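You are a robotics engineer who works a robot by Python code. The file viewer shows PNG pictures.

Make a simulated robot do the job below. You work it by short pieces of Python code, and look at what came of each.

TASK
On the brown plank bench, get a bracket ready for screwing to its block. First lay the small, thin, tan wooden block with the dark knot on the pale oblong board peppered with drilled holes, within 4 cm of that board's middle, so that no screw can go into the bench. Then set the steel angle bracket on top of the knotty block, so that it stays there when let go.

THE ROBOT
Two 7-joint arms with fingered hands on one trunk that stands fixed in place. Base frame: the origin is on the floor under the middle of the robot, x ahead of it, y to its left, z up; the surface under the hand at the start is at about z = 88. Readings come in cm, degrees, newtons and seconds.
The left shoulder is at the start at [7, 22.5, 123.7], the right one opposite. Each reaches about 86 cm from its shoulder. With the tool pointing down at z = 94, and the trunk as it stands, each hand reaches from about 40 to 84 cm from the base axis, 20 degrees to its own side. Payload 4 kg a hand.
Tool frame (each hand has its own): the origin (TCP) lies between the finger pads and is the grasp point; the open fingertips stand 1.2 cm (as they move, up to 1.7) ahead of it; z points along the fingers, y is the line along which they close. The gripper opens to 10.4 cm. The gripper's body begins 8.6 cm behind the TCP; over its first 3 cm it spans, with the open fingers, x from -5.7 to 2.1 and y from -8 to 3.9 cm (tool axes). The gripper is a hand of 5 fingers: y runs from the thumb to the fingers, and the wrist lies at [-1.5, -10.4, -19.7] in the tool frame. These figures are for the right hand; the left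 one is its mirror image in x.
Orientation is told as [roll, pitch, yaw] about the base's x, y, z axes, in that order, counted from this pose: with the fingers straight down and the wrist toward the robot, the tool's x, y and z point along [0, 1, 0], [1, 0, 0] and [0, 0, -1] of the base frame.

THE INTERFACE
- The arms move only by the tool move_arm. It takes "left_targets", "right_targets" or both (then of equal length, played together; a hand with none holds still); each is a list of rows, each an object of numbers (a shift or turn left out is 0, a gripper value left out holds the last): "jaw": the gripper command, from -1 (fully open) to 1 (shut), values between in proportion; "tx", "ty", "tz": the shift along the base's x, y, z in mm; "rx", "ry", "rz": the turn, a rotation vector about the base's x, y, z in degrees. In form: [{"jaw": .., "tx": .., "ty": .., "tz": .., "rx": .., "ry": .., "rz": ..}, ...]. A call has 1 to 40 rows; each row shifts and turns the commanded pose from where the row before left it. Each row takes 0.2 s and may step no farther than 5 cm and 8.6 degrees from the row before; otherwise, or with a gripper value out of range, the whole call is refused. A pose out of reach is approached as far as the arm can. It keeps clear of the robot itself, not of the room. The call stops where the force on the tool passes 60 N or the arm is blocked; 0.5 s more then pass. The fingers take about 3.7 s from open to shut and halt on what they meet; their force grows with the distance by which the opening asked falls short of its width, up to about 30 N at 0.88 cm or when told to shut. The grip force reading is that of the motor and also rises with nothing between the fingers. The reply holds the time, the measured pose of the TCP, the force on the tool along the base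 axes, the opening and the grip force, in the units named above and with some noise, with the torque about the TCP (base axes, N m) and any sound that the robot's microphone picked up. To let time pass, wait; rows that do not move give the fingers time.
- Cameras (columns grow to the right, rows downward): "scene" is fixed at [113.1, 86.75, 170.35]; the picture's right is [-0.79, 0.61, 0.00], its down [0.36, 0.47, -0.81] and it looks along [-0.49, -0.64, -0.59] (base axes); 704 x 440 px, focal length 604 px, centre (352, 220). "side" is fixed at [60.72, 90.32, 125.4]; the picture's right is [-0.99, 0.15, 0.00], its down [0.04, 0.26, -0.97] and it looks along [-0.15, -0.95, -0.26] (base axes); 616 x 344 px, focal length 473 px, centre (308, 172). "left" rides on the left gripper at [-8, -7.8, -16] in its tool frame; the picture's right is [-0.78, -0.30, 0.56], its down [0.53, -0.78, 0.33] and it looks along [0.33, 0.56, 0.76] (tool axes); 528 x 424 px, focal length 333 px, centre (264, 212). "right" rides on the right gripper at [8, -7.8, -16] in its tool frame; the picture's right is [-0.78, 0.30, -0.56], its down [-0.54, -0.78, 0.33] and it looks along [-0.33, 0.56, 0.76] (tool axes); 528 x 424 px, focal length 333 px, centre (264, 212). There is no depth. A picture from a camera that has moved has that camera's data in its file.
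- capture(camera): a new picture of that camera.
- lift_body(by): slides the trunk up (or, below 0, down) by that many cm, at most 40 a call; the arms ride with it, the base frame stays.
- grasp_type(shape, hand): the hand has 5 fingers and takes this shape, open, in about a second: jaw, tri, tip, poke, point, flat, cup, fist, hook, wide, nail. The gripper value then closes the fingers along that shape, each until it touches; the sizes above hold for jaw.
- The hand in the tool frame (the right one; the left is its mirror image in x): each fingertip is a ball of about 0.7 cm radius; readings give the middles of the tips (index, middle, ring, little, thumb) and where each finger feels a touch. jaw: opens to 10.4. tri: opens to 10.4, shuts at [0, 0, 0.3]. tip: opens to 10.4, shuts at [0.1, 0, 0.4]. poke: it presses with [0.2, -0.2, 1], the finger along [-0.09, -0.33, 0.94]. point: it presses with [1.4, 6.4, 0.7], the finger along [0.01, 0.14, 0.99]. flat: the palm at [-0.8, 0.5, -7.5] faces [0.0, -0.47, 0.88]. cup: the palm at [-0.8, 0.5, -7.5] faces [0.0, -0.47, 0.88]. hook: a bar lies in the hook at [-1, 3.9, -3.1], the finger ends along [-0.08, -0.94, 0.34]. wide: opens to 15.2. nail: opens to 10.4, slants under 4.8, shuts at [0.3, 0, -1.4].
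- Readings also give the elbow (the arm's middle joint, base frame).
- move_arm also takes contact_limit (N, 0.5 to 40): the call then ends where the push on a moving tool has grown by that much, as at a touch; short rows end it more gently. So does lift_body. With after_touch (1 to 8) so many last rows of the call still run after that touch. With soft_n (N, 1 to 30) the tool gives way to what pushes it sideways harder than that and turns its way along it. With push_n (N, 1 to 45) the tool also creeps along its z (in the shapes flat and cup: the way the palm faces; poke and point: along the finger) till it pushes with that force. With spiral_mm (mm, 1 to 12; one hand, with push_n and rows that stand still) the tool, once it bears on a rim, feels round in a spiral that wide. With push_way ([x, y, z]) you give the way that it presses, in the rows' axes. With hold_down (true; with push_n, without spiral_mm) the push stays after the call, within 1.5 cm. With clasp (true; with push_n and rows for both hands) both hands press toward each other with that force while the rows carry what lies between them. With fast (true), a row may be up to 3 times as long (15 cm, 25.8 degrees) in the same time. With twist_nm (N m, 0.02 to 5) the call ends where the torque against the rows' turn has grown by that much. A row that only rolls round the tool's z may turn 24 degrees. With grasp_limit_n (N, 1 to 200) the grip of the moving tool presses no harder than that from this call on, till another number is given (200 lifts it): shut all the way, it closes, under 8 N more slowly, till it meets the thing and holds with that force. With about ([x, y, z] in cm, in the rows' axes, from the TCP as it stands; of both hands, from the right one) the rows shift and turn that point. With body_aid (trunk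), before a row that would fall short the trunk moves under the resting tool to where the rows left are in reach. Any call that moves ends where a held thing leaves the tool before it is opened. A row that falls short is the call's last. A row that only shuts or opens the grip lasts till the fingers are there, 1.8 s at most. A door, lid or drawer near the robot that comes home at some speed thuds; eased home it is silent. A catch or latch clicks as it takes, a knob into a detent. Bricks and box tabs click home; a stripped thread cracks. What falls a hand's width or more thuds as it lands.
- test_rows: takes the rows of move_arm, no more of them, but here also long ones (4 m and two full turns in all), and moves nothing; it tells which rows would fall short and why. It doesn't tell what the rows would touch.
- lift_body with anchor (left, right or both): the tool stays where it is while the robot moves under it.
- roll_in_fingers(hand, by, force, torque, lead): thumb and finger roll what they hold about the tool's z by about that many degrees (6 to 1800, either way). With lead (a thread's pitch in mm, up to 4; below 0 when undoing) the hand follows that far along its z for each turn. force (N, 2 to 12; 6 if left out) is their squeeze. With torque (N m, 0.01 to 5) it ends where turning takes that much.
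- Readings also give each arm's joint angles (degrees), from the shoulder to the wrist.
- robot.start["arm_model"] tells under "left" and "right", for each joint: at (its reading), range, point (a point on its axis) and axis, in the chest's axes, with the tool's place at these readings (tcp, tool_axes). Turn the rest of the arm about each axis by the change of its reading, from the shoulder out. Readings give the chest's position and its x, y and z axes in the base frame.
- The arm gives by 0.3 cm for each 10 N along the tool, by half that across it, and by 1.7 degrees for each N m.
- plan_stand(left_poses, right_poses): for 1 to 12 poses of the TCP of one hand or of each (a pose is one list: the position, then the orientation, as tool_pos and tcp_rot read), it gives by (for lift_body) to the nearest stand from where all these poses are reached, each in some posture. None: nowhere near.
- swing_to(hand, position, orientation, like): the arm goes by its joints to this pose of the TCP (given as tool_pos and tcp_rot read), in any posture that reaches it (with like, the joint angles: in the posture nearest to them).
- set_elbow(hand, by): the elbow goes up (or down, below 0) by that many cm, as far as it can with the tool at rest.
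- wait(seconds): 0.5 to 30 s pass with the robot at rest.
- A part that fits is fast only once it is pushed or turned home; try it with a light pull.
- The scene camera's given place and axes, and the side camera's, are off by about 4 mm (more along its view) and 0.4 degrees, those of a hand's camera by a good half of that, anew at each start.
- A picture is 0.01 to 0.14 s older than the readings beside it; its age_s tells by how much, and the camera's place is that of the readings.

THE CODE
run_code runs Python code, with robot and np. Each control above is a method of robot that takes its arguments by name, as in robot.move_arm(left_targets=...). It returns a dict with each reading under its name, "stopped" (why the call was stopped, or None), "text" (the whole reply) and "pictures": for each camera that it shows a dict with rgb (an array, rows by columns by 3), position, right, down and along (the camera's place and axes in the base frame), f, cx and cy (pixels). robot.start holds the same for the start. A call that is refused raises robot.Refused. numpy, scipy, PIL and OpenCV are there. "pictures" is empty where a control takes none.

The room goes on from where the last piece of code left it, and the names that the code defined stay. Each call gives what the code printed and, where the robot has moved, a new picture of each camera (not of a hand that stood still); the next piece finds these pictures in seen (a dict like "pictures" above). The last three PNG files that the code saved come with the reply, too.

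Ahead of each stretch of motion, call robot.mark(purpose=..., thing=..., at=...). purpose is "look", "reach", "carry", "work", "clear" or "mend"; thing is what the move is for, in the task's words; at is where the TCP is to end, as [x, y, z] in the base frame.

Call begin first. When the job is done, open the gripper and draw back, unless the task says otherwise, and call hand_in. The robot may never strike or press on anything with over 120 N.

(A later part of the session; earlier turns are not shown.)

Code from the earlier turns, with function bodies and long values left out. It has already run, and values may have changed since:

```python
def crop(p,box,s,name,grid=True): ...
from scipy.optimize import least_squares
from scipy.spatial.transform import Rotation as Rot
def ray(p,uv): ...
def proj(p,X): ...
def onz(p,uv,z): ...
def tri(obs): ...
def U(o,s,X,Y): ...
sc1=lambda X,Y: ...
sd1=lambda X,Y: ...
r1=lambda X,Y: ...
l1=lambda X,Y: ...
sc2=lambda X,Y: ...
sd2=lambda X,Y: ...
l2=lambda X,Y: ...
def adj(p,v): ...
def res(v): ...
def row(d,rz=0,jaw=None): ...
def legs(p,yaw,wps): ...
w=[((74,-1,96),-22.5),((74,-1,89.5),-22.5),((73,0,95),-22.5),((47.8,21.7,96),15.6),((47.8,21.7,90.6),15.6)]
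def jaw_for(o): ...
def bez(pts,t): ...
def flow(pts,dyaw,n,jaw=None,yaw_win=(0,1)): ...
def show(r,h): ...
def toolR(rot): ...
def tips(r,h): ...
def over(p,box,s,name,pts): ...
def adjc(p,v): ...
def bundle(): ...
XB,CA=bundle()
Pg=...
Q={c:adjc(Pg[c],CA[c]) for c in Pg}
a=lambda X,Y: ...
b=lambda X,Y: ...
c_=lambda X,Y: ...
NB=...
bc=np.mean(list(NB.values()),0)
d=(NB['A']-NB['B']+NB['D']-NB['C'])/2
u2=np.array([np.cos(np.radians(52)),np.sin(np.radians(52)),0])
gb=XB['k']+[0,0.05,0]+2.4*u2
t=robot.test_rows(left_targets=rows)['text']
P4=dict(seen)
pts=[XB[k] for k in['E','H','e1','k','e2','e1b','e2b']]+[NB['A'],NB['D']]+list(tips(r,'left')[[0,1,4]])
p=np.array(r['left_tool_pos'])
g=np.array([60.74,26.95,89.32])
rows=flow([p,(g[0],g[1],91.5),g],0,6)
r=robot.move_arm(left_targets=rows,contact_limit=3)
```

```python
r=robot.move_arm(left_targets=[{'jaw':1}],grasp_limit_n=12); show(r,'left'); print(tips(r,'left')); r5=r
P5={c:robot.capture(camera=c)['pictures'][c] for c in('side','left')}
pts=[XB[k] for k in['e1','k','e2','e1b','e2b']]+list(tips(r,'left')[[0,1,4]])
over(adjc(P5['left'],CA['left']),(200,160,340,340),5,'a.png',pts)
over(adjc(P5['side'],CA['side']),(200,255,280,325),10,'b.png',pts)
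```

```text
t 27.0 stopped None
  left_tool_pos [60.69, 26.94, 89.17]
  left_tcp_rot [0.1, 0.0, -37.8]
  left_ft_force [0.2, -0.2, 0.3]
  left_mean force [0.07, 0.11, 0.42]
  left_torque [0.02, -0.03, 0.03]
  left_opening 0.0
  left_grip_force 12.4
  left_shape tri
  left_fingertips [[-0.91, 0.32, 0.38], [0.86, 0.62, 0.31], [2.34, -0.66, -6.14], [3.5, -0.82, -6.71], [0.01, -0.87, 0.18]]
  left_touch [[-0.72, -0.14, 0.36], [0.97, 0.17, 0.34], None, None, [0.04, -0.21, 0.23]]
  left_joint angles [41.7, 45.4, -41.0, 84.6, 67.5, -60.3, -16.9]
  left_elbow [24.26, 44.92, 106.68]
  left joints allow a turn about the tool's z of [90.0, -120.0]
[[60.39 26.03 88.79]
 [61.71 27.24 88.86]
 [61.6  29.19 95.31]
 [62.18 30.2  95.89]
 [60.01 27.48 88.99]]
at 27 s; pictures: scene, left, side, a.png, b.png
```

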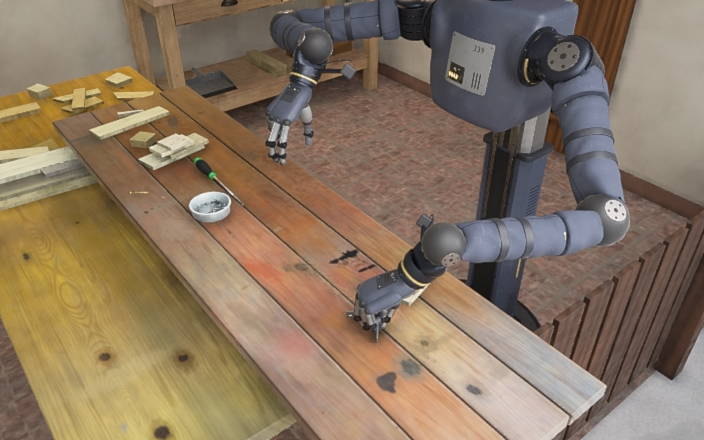

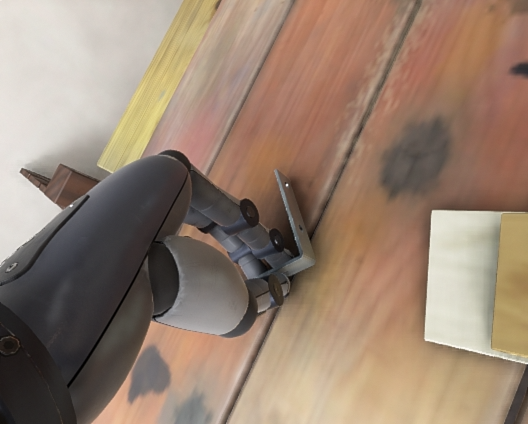

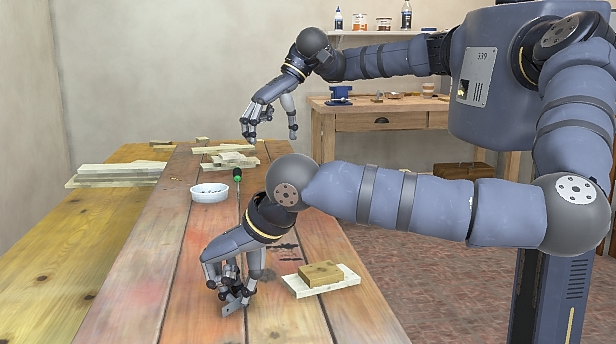

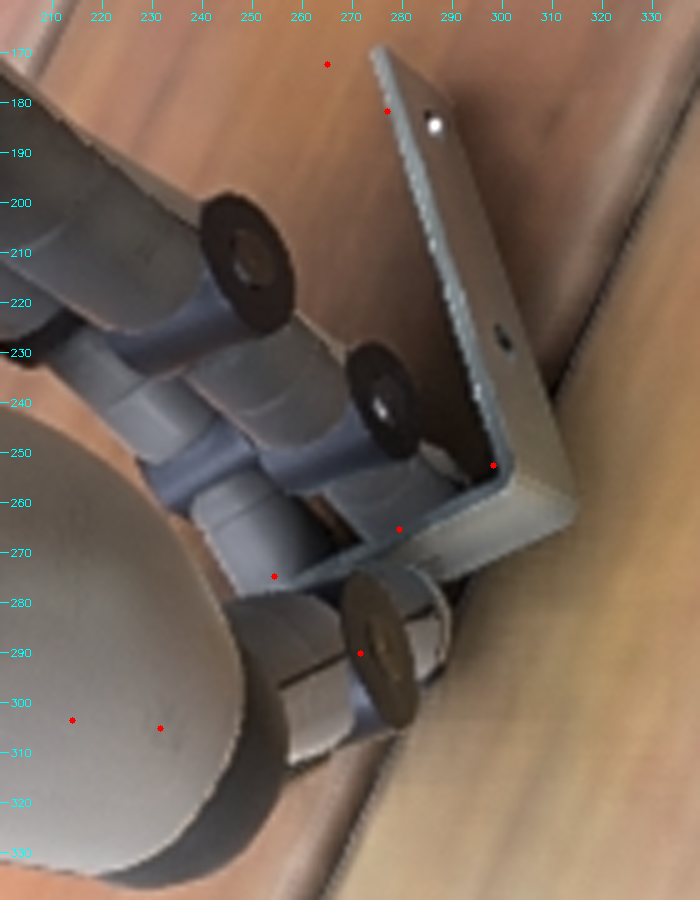

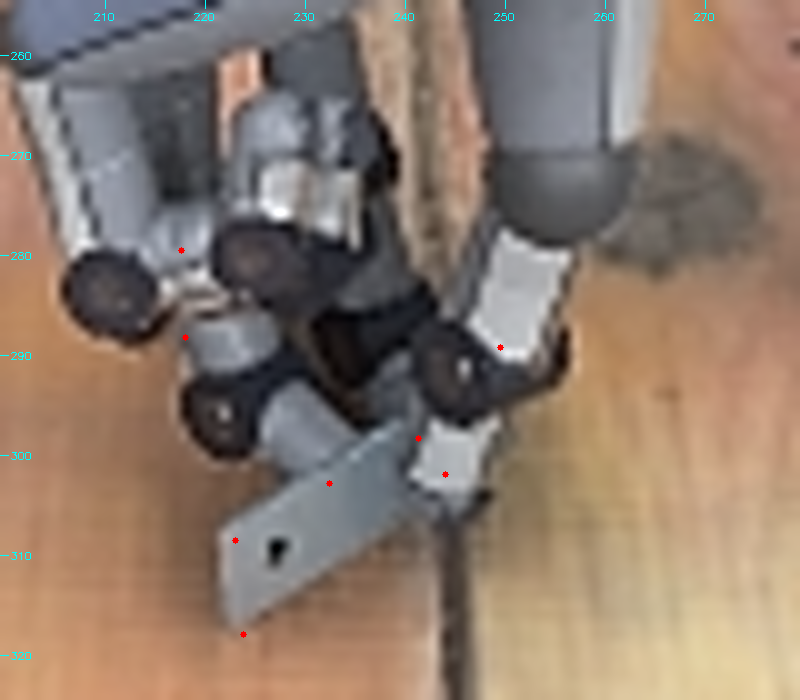

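```python
L=adjc(P5['left'],CA['left']); Sd=adjc(P5['side'],CA['side'])
k=onz(L,U((200,160),5,513,480),89.58); e1=onz(L,U((200,160),5,385,45),89.58); e2=onz(Sd,U((200,255),10,219,530),89.58)
a1=np.degrees(np.arctan2(*(e1-k)[1::-1])); a2=np.degrees(np.arctan2(*(e2-k)[1::-1])); print(k,e1,e2,a1,a2)
ang=16.3; u=np.array([np.cos(np.radians(ang)),np.sin(np.radians(ang)),0]); v=np.array([-u[1],u[0],0])
dy=ang-(a1+90+a2)/2
p=np.array(r['left_tool_pos'])
kt=bc+(-3.03+0.9)*u+(2.55-0.75)*v
g=kt+Rot.from_euler('z',dy,degrees=True).apply(p-k); g[2]=93.7; print(dy,g)
rows=flow([p,p+[0,0,8],g+[0,0,4],g],dy,14,yaw_win=(.2,.95))
t=robot.test_rows(left_targets=rows)['text']; print(t)
if t.startswith('every row') and -40<dy<-24:
    robot.mark(purpose='carry',thing='steel angle bracket',at=[float(g[0]),float(g[1]),91.7])
    r=robot.move_arm(left_targets=rows); show(r,'left'); print(tips(r,'left'))
```

```text
[58.78 24.93 89.58] [63.2  20.58 89.58] [63.23 29.53 89.58] -44.474375258950325 45.935929435801725
-29.430777088425696 [47.75 23.83 93.7 ]
every row is in reach
left fingertips at the last pose, as now bent (base frame): [[47.1, 23.1, 93.4], [48.8, 23.6, 93.5], [49.7, 25.3, 99.9], [50.7, 25.9, 100.5], [47.5, 24.5, 93.6]]
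t 30.3 stopped None
  left_tool_pos [47.68, 23.53, 93.85]
  left_tcp_rot [-0.1, 0.0, -67.3]
  left_ft_force [-0.1, 0.5, 0.6]
  left_torque [0.03, -0.01, -0.02]
  left_opening 0.0
  left_grip_force 11.7
  left_shape tri
  left_fingertips [[-0.83, 0.41, 0.35], [0.86, 0.62, 0.31], [2.5, -0.42, -6.6], [3.76, -0.49, -7.05], [0.01, -0.87, 0.18]]
  left_touch [[-0.65, -0.09, 0.29], [1.04, 0.11, 0.33], None, None, [0.01, -0.14, 0.31]]
  left_joint angles [34.2, 58.0, -37.0, 107.5, 86.1, -68.0, -35.3]
  left_elbow [18.71, 50.09, 109.14]
  left joints allow a turn about the tool's z of [160.0, -110.0]
[[ 47.07  22.83  93.5 ]
 [ 48.71  23.29  93.54]
 [ 49.83  24.89 100.45]
 [ 50.97  25.44 100.89]
 [ 47.35  24.34  93.67]]
at 30 s; pictures: scene, left, side
```

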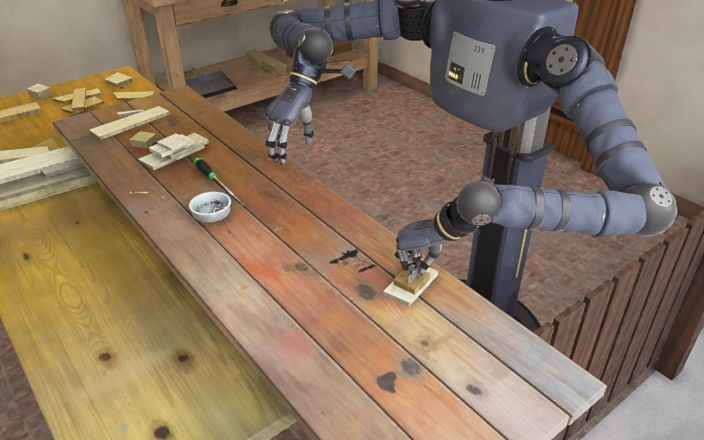

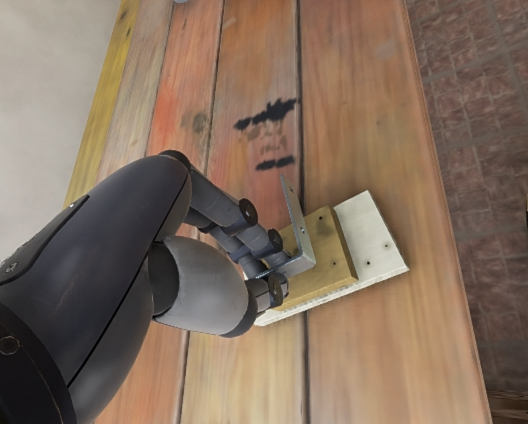

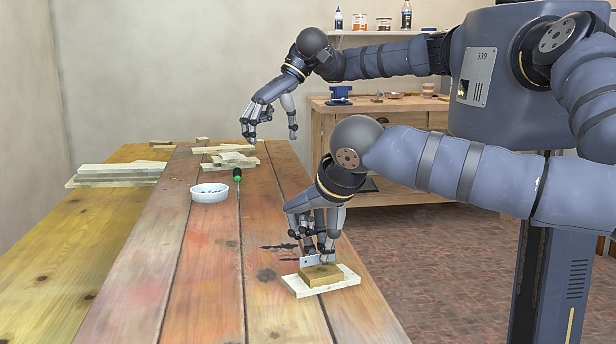

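```python
P6=dict(seen); r6=r
R5=toolR(r5['left_tcp_rot']); p5=np.array(r5['left_tool_pos'])
br_t=[R5.T@(x-p5) for x in(k,e1,e2,k-[0,0,1.55],e1-[0,0,1.55],e2-[0,0,1.55])]
nowb=[np.array(r['left_tool_pos'])+toolR(r['left_tcp_rot'])@x for x in br_t]; print(np.array(nowb))
pts=nowb+list(NB.values())+[XB[x] for x in 'FGH']
over(adjc(P6['left'],CA['left']),(235,160,420,335),6,'a.png',pts)
over(adjc(P6['side'],CA['side']),(280,230,365,300),12,'b.png',pts)
over(adjc(P6['scene'],CA['scene']),(380,240,445,310),12,'c.png',pts)
```

```text
[[45.03 22.72 94.27]
 [46.74 16.76 94.27]
 [51.16 24.53 94.25]
 [45.02 22.72 92.72]
 [46.73 16.76 92.72]
 [51.16 24.53 92.7 ]]
at 30 s; pictures: a.png, b.png, c.png
```

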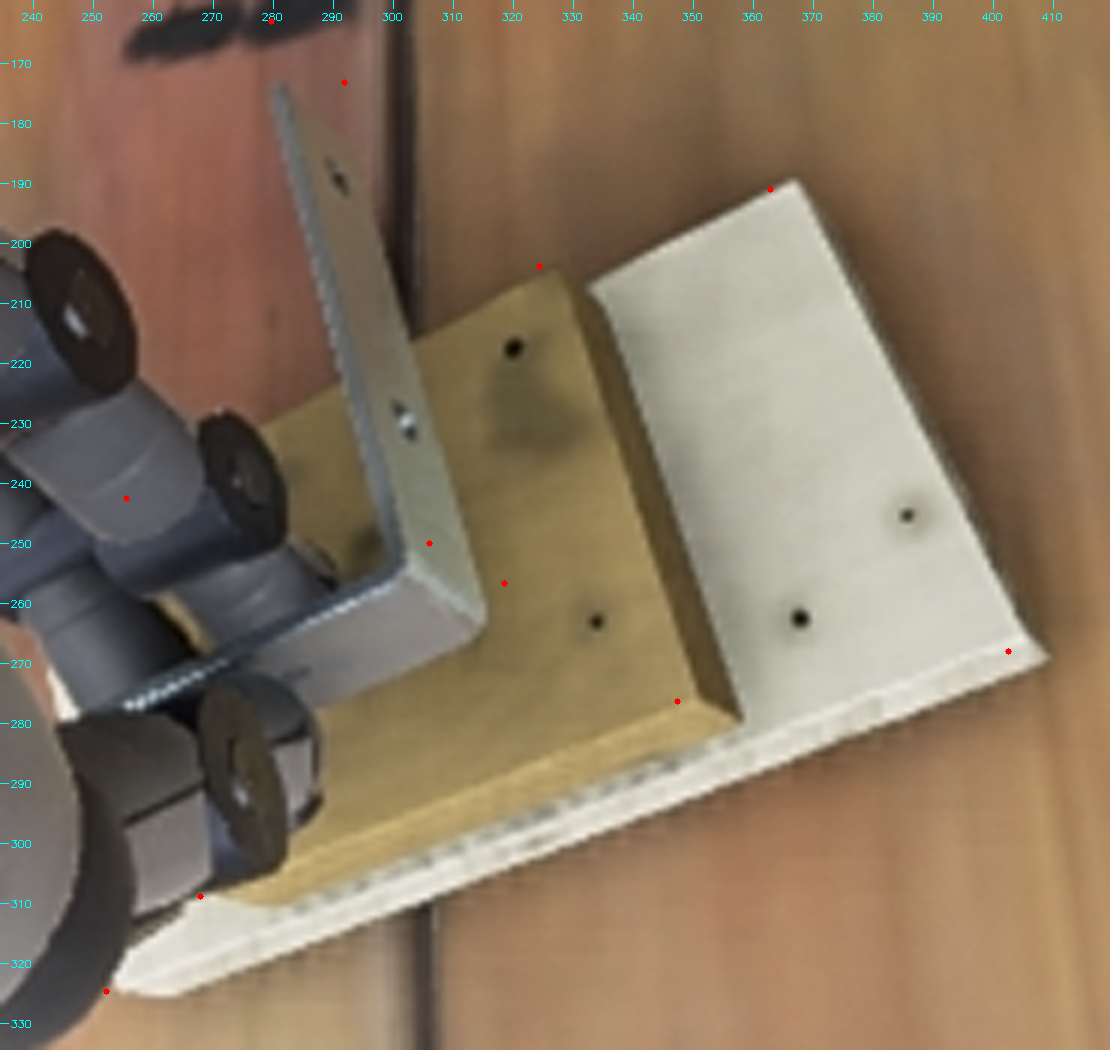

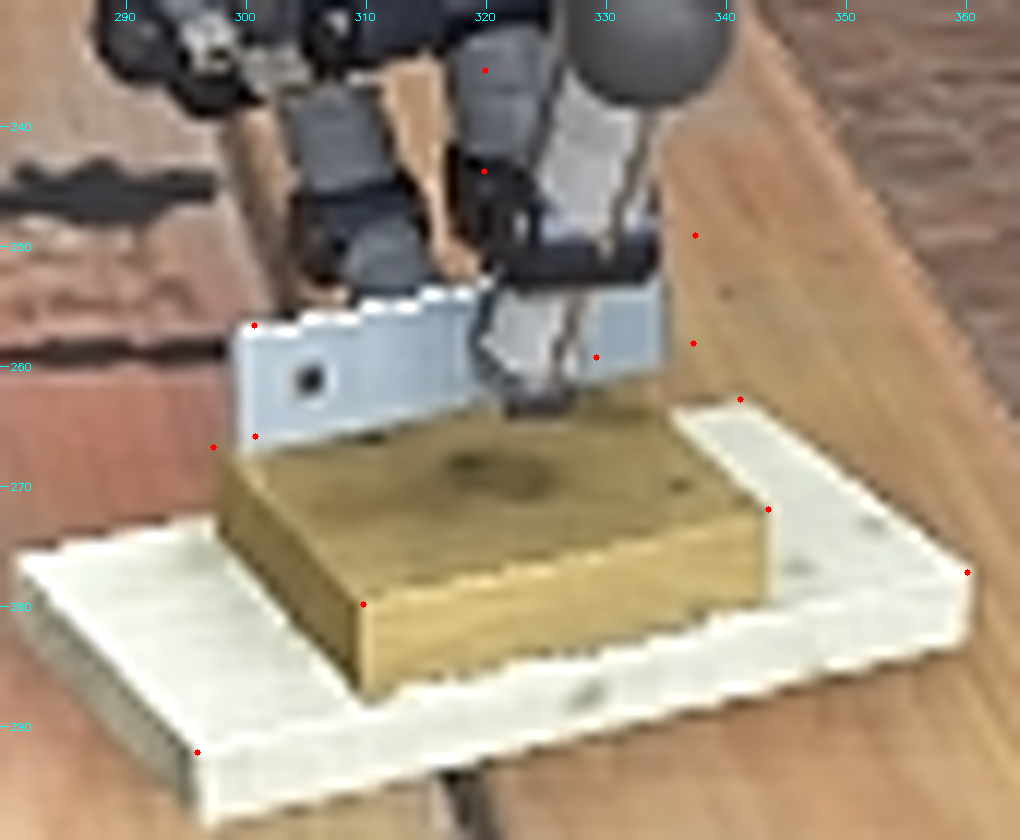

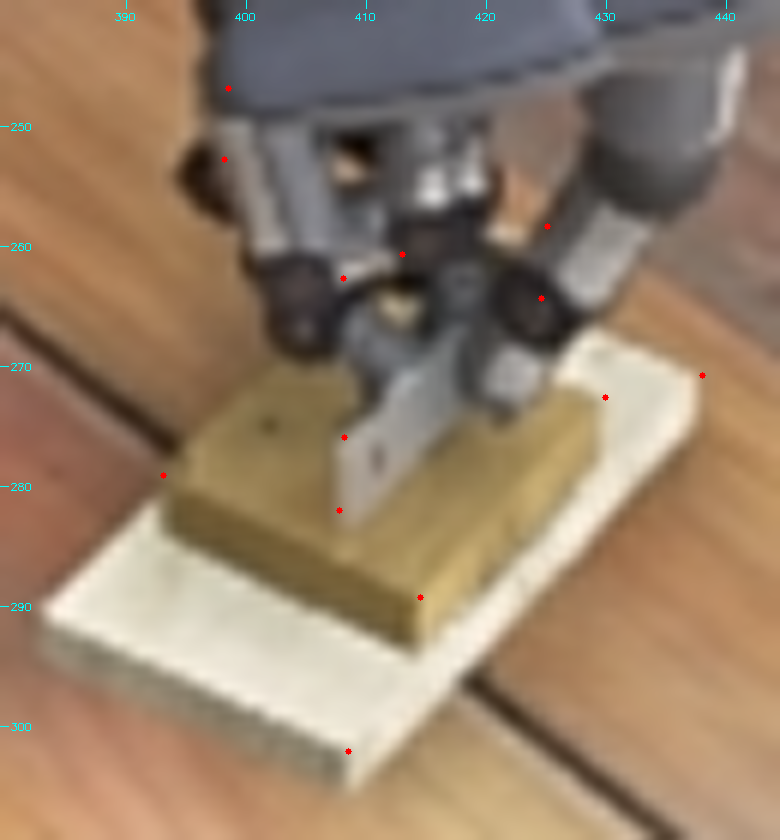

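```python
Lc=adjc(P6['left'],CA['left']); Sd=adjc(P6['side'],CA['side']); Sc=adjc(P6['scene'],CA['scene'])
ul=lambda X,Y:U((235,160),6,X,Y); us=lambda X,Y:U((280,230),12,X,Y); uc=lambda X,Y:U((380,240),12,X,Y)
reg=[(NB['B'],ul(556,268)),(NB['C'],ul(698,702)),(XB['F'],ul(795,178)),(XB['G'],ul(1025,635)),(XB['H'],ul(108,978))]
s=least_squares(lambda w:np.r_[np.concatenate([(proj(adjc(Lc,w),X)-uv)/1.2 for X,uv in reg]),w[:3]/.2,w[3:]/.3]); print(s.x); L2=adjc(Lc,s.x)
Lb,Wb=6.3,1.55
M={'k':[0,0,Wb],'kb':[0,0,0],'e2':[Lb,0,Wb],'e2b':[Lb,0,0],'e1':[0,-Lb,Wb],'e1b':[0,-Lb,0]}
ob=[(L2,'k',ul(408,562),1.2),(L2,'kb',ul(488,624),1.2),(L2,'e1',ul(283,84),1.2),(L2,'e1b',ul(355,150),2),(Sd,'e2',us(239,330),.6),(Sd,'e2b',us(238,458),.6),(Sd,'k',us(665,258),1),(Sd,'kb',us(665,368),.6),(Sc,'e2',uc(338,440),.8),(Sc,'e2b',uc(340,535),.8)]
def bp(w,n): return w[:3]+Rot.from_euler('xyz',w[3:],degrees=True).apply(M[n])
s=least_squares(lambda w:np.concatenate([(proj(p_,bp(w,n))-uv)/sg for p_,n,uv,sg in ob]),[45,22.7,92.7,0,0,16]); w=s.x; print(w,s.cost)
for n in M:
    x=bp(w,n)-bc; print(n,bp(w,n),'rel. block',np.array([x@u,x@v,x[2]]))
```

```text
Traceback (most recent call last):
  File "code20", line 5, in <module>
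    s=least_squares(lambda w:np.r_[np.concatenate([(proj(adjc(Lc,w),X)-uv)/1.2 for X,uv in reg]),w[:3]/.2,w[3:]/.3]); print(s.x); L2=adjc(Lc,s.x)
TypeError: least_squares() missing 1 required positional argument: 'x0'
at 30 s; pictures: none, as the robot has not moved
```

```python
s=least_squares(lambda w:np.r_[np.concatenate([(proj(adjc(Lc,w),X)-uv)/1.2 for X,uv in reg]),w[:3]/.2,w[3:]/.3],np.zeros(6)); print(s.x); L2=adjc(Lc,s.x)
Lb,Wb=6.3,1.55
M={'k':[0,0,Wb],'kb':[0,0,0],'e2':[Lb,0,Wb],'e2b':[Lb,0,0],'e1':[0,-Lb,Wb],'e1b':[0,-Lb,0]}
ob=[(L2,'k',ul(408,562),1.2),(L2,'kb',ul(488,624),1.2),(L2,'e1',ul(283,84),1.2),(L2,'e1b',ul(355,150),2),(Sd,'e2',us(239,330),.6),(Sd,'e2b',us(238,458),.6),(Sd,'k',us(665,258),1),(Sd,'kb',us(665,368),.6),(Sc,'e2',uc(338,440),.8),(Sc,'e2b',uc(340,535),.8)]
def bp(w,n): return w[:3]+Rot.from_euler('xyz',w[3:],degrees=True).apply(M[n])
s=least_squares(lambda w:np.concatenate([(proj(p_,bp(w,n))-uv)/sg for p_,n,uv,sg in ob]),[45,22.7,92.7,0,0,16]); w=s.x; print(w,s.cost)
for n in M:
    x=bp(w,n)-bc; print(n,bp(w,n),'rel. block',np.array([x@u,x@v,x[2]]))
```

```text
[-0.13  0.07  0.07 -0.1  -0.09 -0.16]
[45.46 23.09 92.56  7.75 -1.73 17.69] 2.330099960823613
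k [45.48 22.88 94.1 ] rel. block [-1.79  1.56  3.53]
kb [45.46 23.09 92.56] rel. block [-1.75  1.77  1.99]
e2 [51.48 24.79 94.28] rel. block [4.5  1.71 3.72]
e2b [51.46 25.01 92.75] rel. block [4.54 1.92 2.18]
e1 [47.4  16.94 93.25] rel. block [-1.62 -4.68  2.68]
e1b [47.38 17.15 91.71] rel. block [-1.58 -4.47  1.14]
at 30 s; pictures: none, as the robot has not moved
```

```python
p=np.array(r['left_tool_pos'])
Rc=Rot.from_euler('xyz',[0.5,0,17],degrees=True)*Rot.from_euler('xyz',w[3:],degrees=True).inv()
rv=Rc.as_rotvec(degrees=True)
kt=bc-2.1*u+1.8*v
g=kt-Rc.apply(w[:3]-p); d=g-p; print(rv,g,d)
rows=[]
for f,dz in zip((.25,.35,.28,.12),(.3,.45,.45,.35)):
    q=row((d[0]*f,d[1]*f,-dz),rv[2]*f); q['rx']=float(rv[0]*f); q['ry']=float(rv[1]*f); rows.append(q)
rows+=[row((0,0,-.12))]*8
t=robot.test_rows(left_targets=rows)['text']; print(t)
if t.startswith('every row'):
    robot.mark(purpose='carry',thing='steel angle bracket',at=g.tolist())
    r=robot.move_arm(left_targets=rows,contact_limit=2.5); show(r,'left'); print(tips(r,'left'))
    P7={c:robot.capture(camera=c)['pictures'][c] for c in('side','left','scene')}
    crop(P7['left'],(225,150,420,335),6,'a.png');crop(P7['side'],(280,230,365,300),12,'b.png');crop(P7['scene'],(380,240,445,310),12,'c.png')
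```

```text
[-7.44 -0.52 -0.79] [47.33 23.6  91.81] [-0.35  0.07 -2.04]
every row is in reach
left fingertips at the last pose, as now bent (base frame): [[46.8, 23.1, 90.9], [48.5, 23.6, 91.0], [49.5, 26.0, 97.6], [50.6, 26.6, 98.1], [47.1, 24.6, 90.9]]
t 33.1 stopped stopped in row 12 (left hand): the force on the tool changed by as much as was asked; the commanded pose now lies on the row's line, as far along as the tool got
  left_tool_pos [47.45, 23.84, 91.64]
  left_tcp_rot [-2.3, -6.9, -68.0]
  left_ft_force [0.5, -0.1, 0.8]
  left_torque [-0.01, 0.04, 0.01]
  left_opening 0.02
  left_grip_force 12.2
  left_shape tri
  left_fingertips [[-0.77, 0.23, 0.46], [0.86, 0.62, 0.31], [2.5, -0.42, -6.6], [3.76, -0.49, -7.05], [0.08, -0.79, 0.18]]
  left_touch [[-0.66, -0.09, 0.34], [0.93, 0.05, 0.37], None, None, [-0.01, -0.24, 0.33]]
  left_joint angles [27.5, 58.7, -33.9, 104.0, 94.0, -62.1, -44.8]
  left_elbow [16.89, 50.04, 108.5]
  left joints allow a turn about the tool's z of [150.0, -120.0]
[[46.82 23.29 91.24]
 [48.48 23.55 91.37]
 [49.56 25.98 98.04]
 [50.7  26.57 98.42]
 [47.23 24.57 91.36]]
at 33 s; pictures: scene, left, side, a.png, b.png, c.png
```

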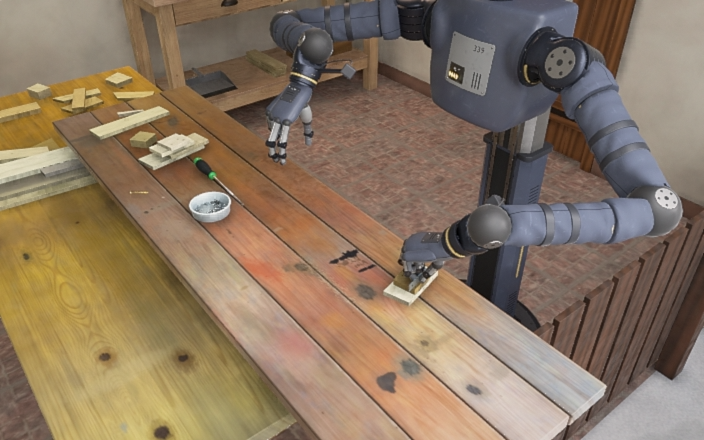

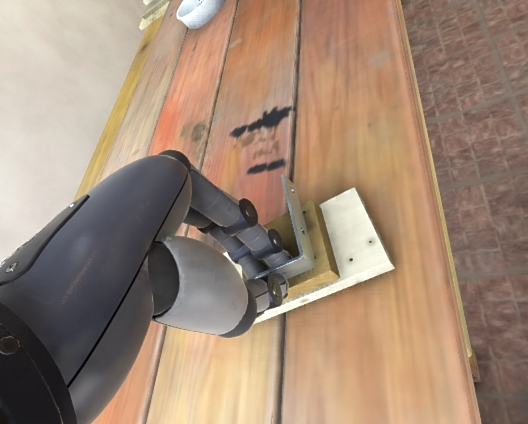

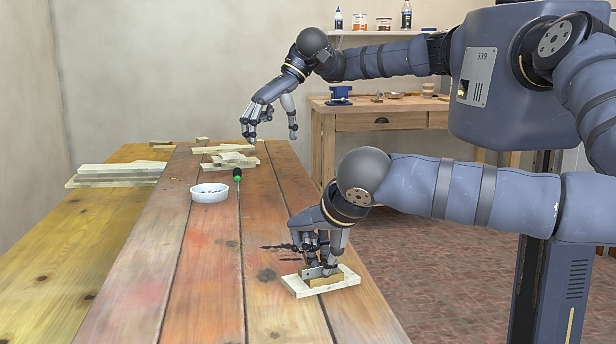

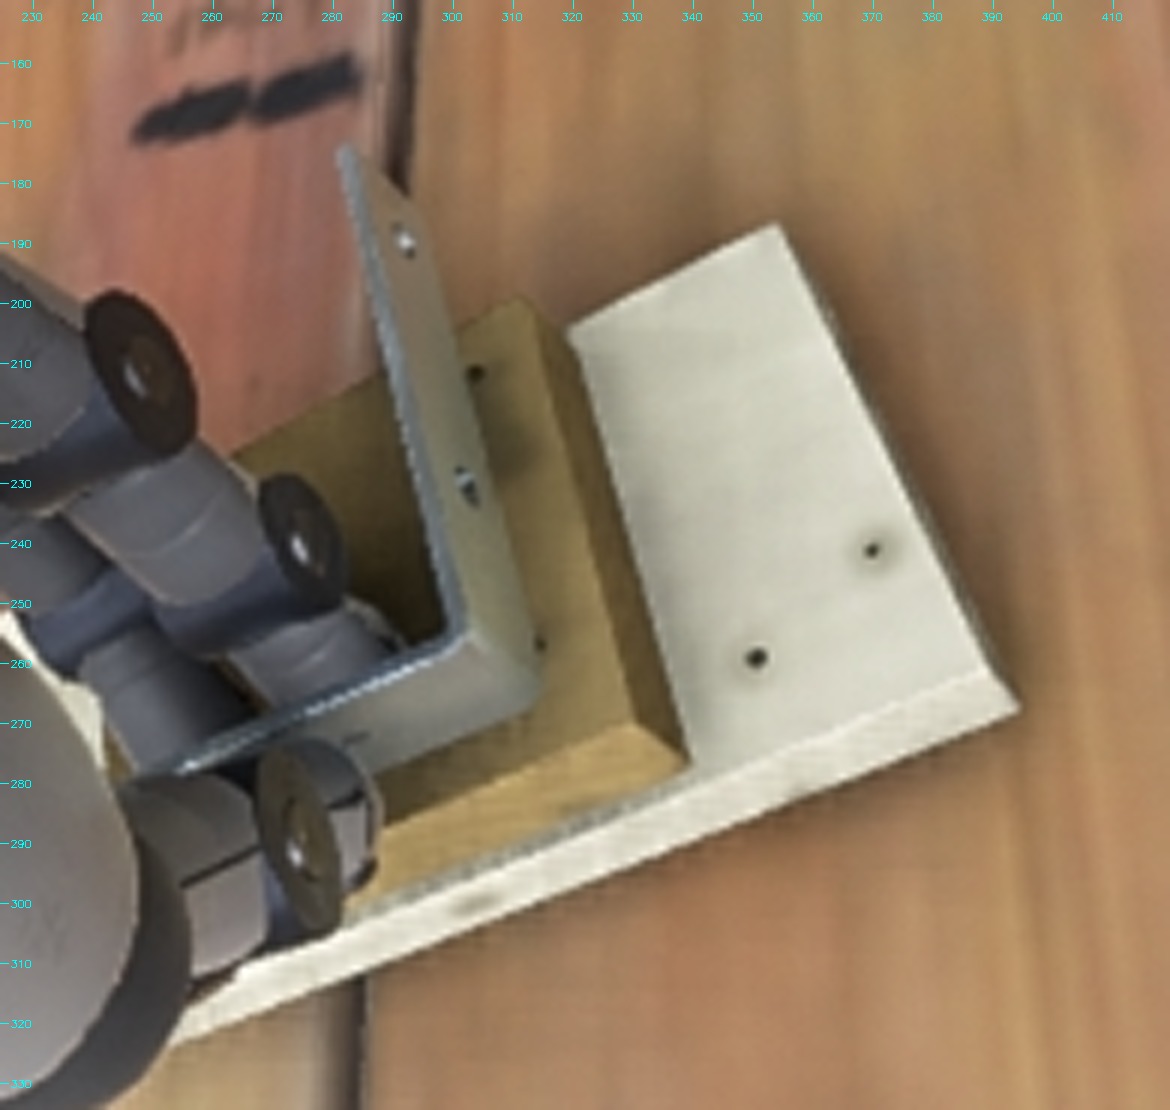

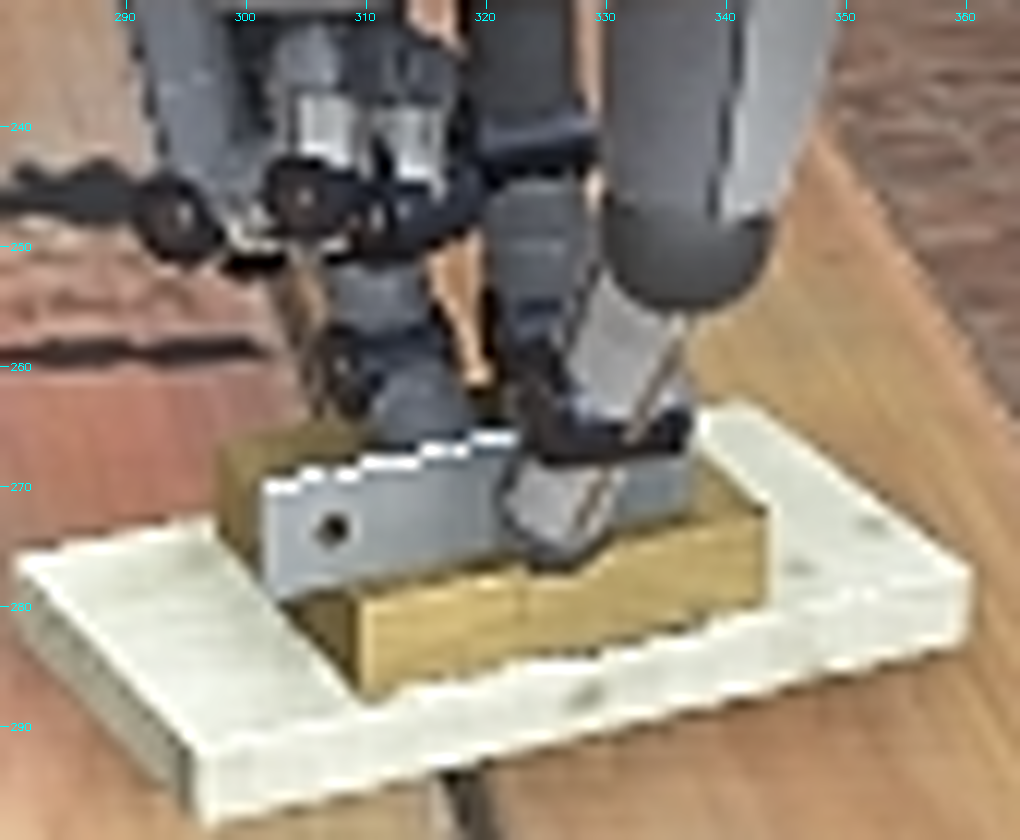

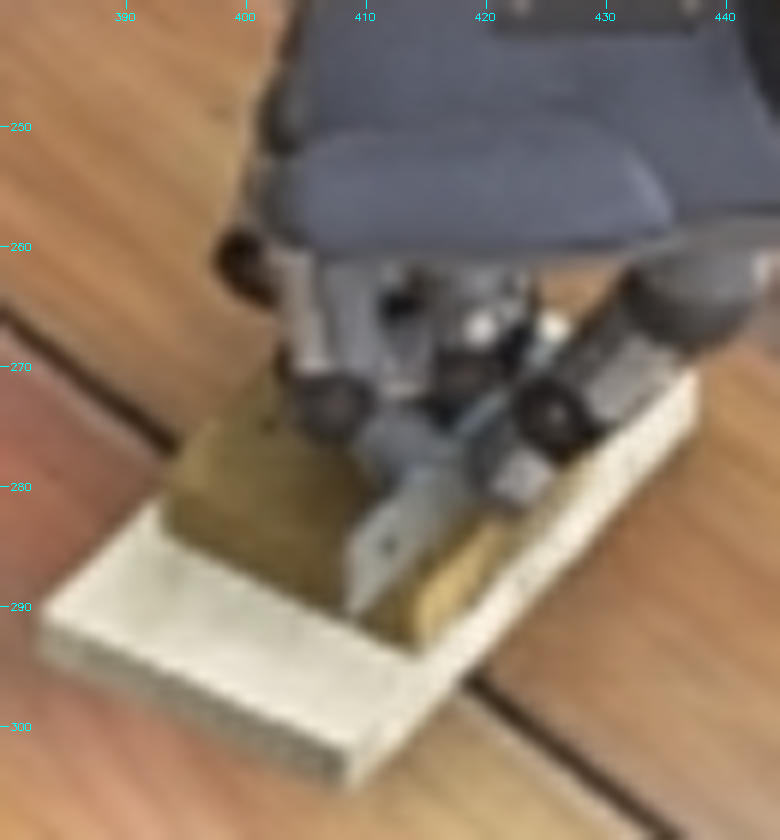

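```python
robot.mark(purpose='clear',thing='steel angle bracket',at=[46,34,106])
r=robot.move_arm(left_targets=[{'jaw':jaw_for(2.6)}]); show(r,'left'); print(tips(r,'left'))
P8={c:robot.capture(camera=c)['pictures'][c] for c in('side','left')}
crop(P8['left'],(225,150,420,345),5,'a.png');crop(P8['side'],(280,230,365,300),10,'b.png');
```

```text
t 34.6 stopped None
  left_tool_pos [47.47, 23.85, 91.59]
  left_tcp_rot [-2.4, -6.9, -67.8]
  left_ft_force [0.7, -0.7, 0.6]
  left_mean force [-0.14, -0.09, 0.6]
  left_torque [0.02, -0.01, -0.02]
  left_opening 2.42
  left_grip_force 0.1
  left_shape tri
  left_fingertips [[-0.93, 1.96, 0.44], [0.93, 2.02, 0.29], [2.53, -0.86, -5.74], [3.68, -0.89, -6.17], [0.01, -2.04, 0.34]]
  left_joint angles [27.5, 58.7, -33.9, 104.0, 94.0, -62.1, -44.8]
  left_elbow [16.89, 50.04, 108.5]
  left joints allow a turn about the tool's z of [150.0, -120.0]
[[47.35 21.65 91.43]
 [49.09 22.3  91.51]
 [49.45 26.31 97.07]
 [50.51 26.82 97.45]
 [46.72 25.69 91.01]]
at 35 s; pictures: scene, left, side, a.png, b.png
```

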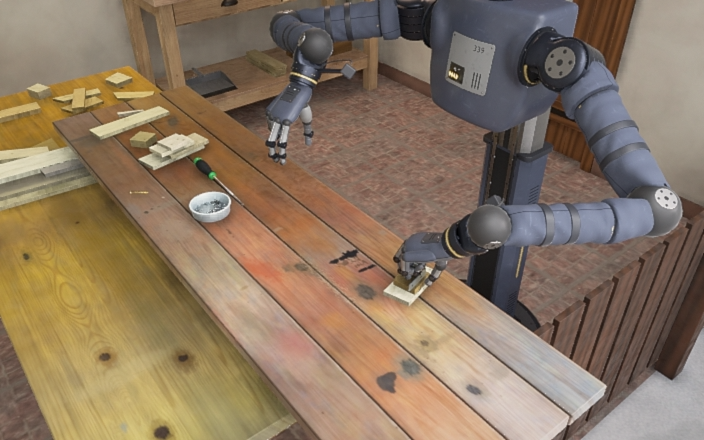

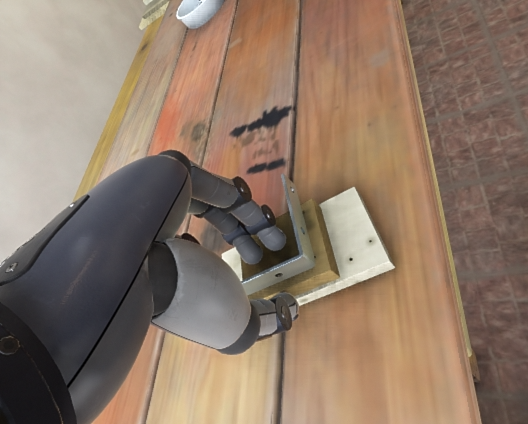

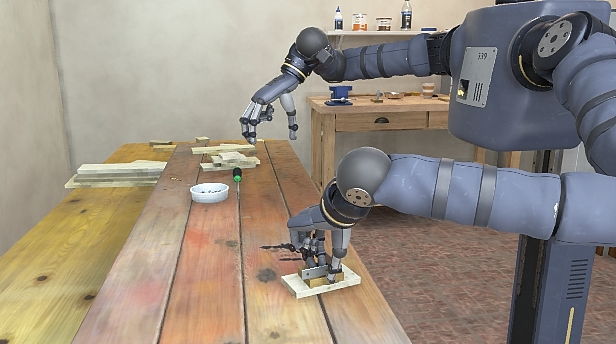

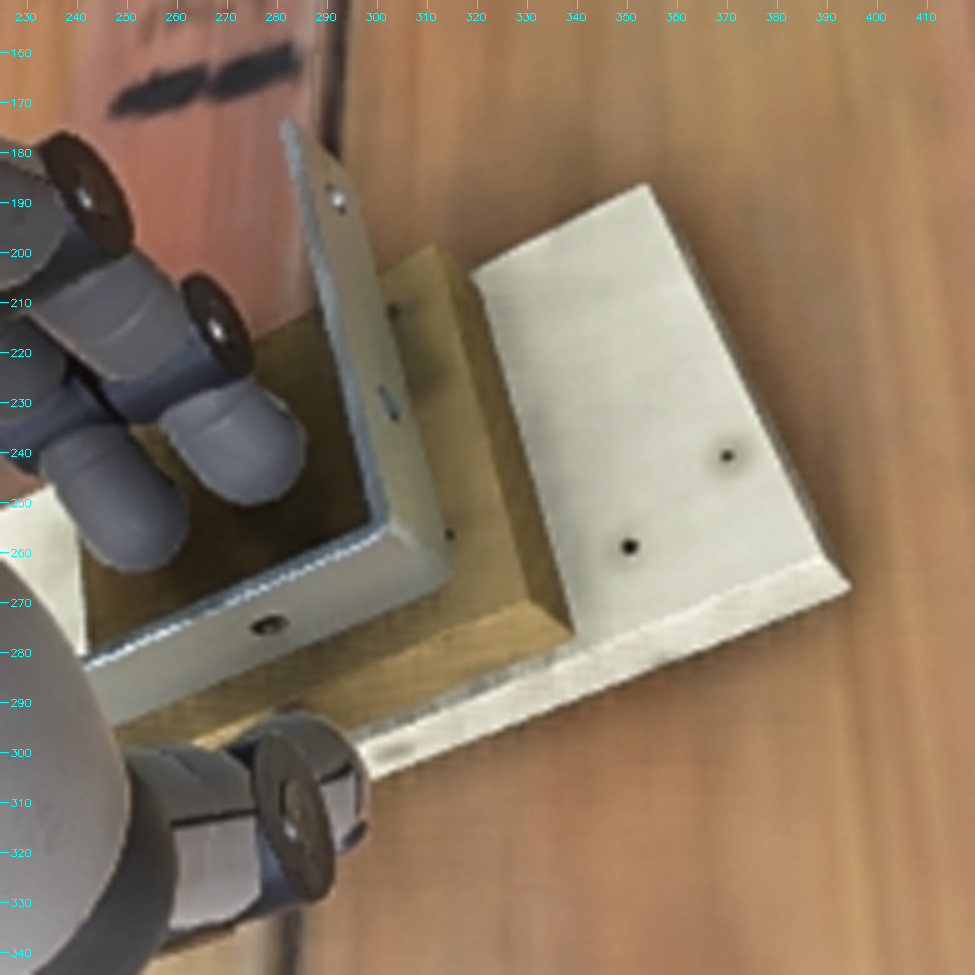

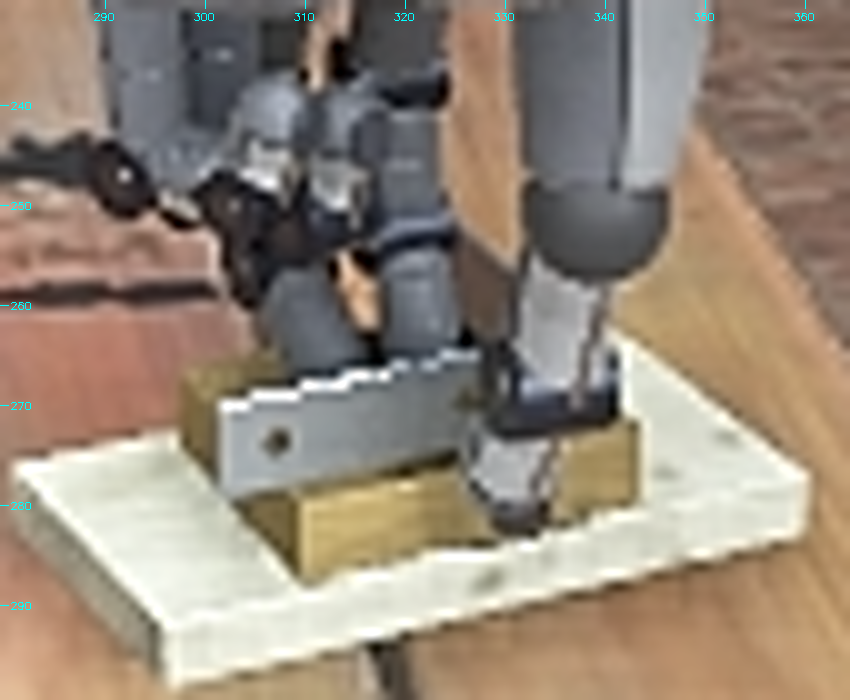

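```python
p=np.array(r['left_tool_pos']); g=np.array([46,34,108.0])
rows=flow([p,p+[0,0,9],p+[0,1,14],g],0,12)
for q in rows[4:]: q['jaw']=-1
t=robot.test_rows(left_targets=rows)['text']; print(t)
if t.startswith('every row'):
    robot.mark(purpose='clear',thing='steel angle bracket',at=g.tolist())
    r=robot.move_arm(left_targets=rows); show(r,'left')
    P9={c:robot.capture(camera=c)['pictures'][c] for c in('side','left','scene')}
    pts=list(NB.values())+[XB[x] for x in 'EFGH']
    over(adjc(P9['side'],CA['side']),(275,235,370,305),11,'b.png',pts);over(adjc(P9['scene'],CA['scene']),(375,245,450,315),12,'c.png',pts)
    c0=proj(P9['left'],bc).astype(int); crop(P9['left'],(c0[0]-65,c0[1]-55,c0[0]+65,c0[1]+55),8,'a.png')
```

```text
every row is in reach
left fingertips at the last pose, as now bent (base frame): [[45.9, 31.8, 107.9], [47.5, 32.4, 108.0], [47.9, 36.4, 113.5], [49.0, 36.9, 113.9], [45.2, 35.9, 107.5]]
t 37.4 stopped None
  left_tool_pos [45.95, 33.98, 107.93]
  left_tcp_rot [-2.4, -7.0, -67.8]
  left_ft_force [-0.3, 0.1, -0.5]
  left_torque [0.02, 0.03, 0.0]
  left_opening 9.36
  left_grip_force 0.0
  left_shape tri
  left_fingertips [[-0.91, 5.92, 0.14], [0.9, 5.88, 0.33], [2.5, -0.61, -5.45], [3.59, -0.83, -6.26], [0.03, -5.89, 0.16]]
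  left_joint angles [36.1, 72.9, -20.5, 101.6, 113.4, -80.4, -46.3]
  left_elbow [14.4, 53.91, 116.62]
  left joints allow a turn about the tool's z of [140.0, -200.0]
at 38 s; pictures: scene, left, side, b.png, c.png, a.png
```

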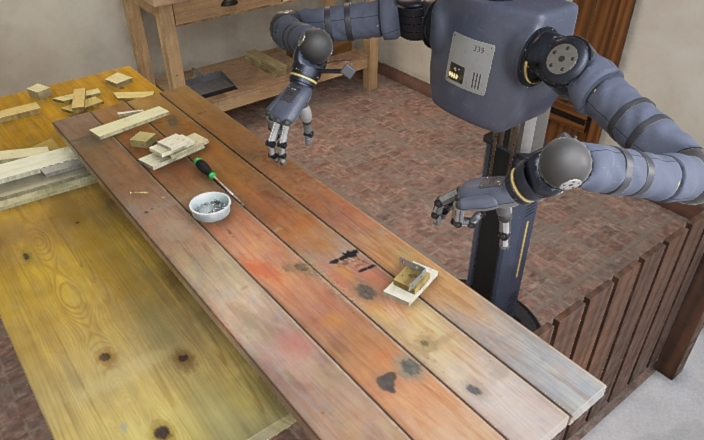

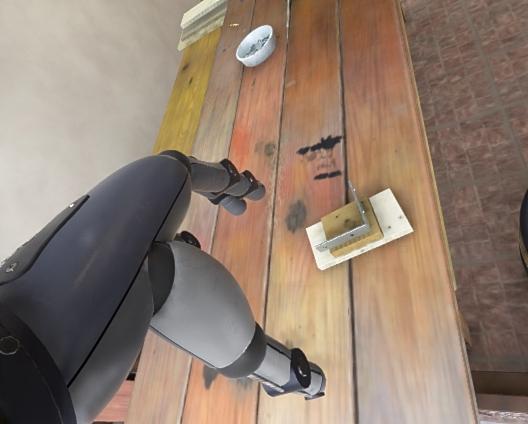

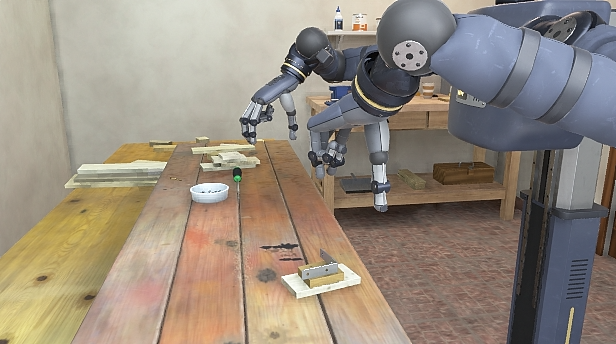

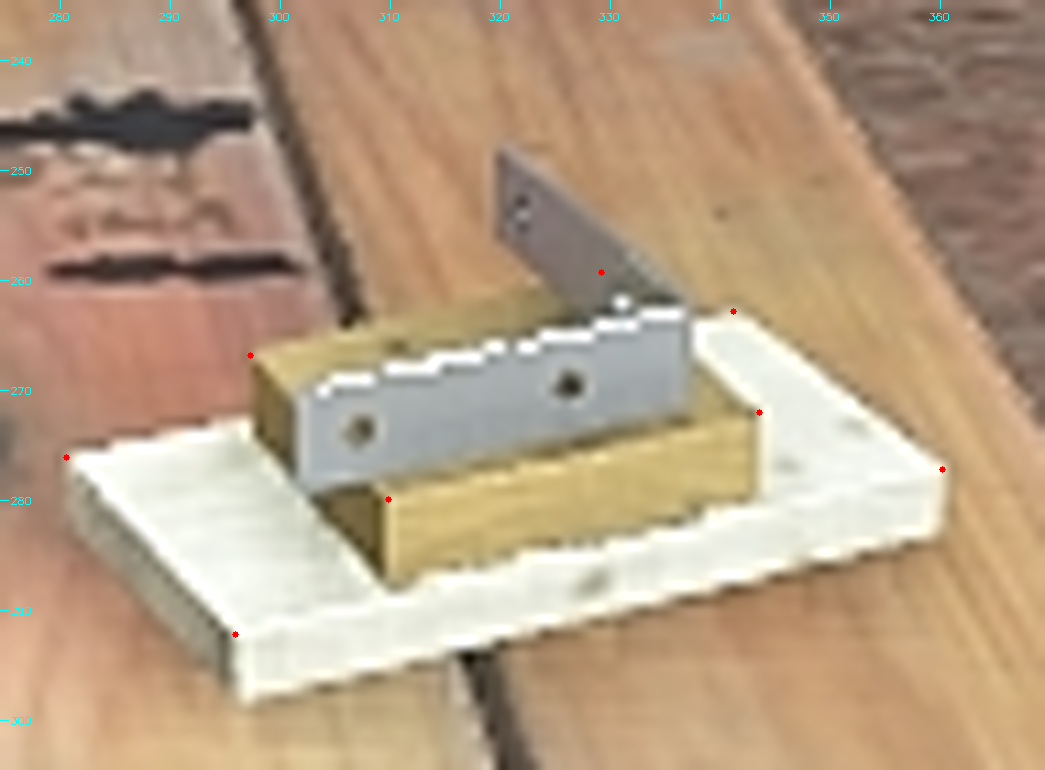

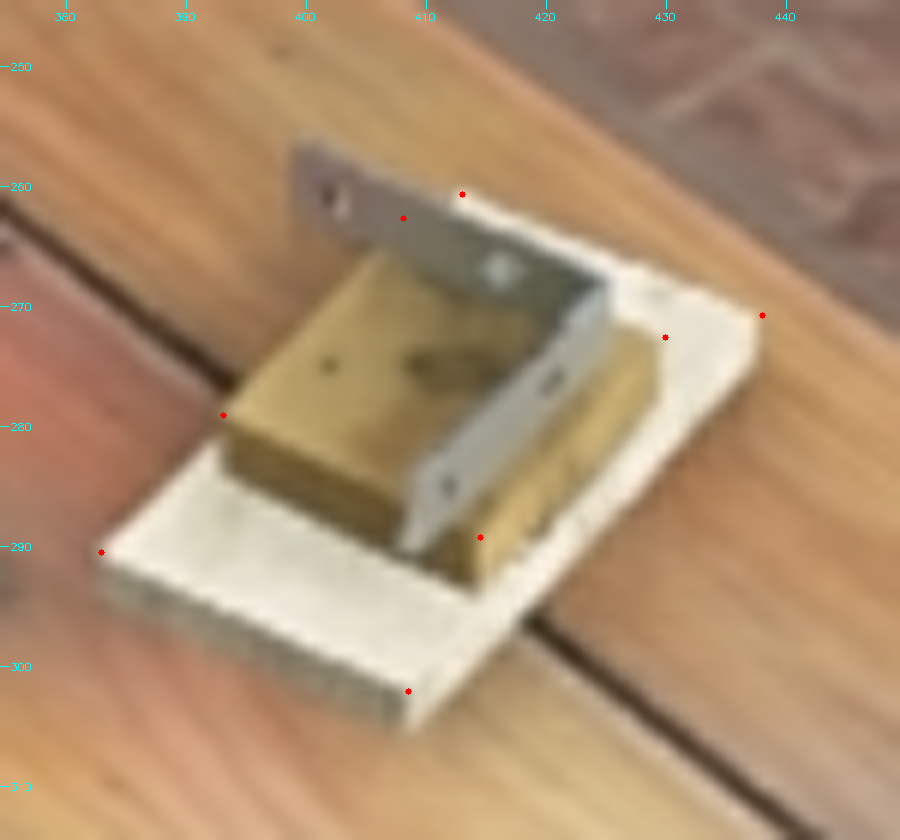

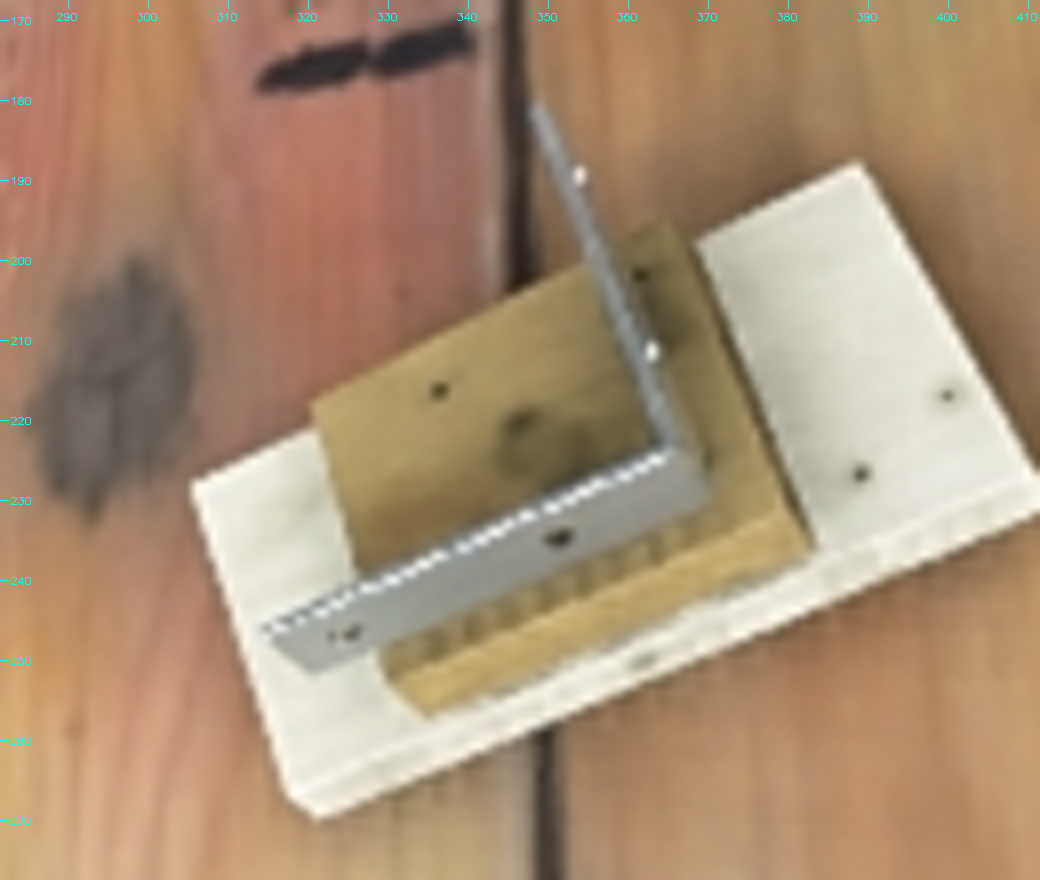

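Request:
hand_in()

```text
Handed in.
```

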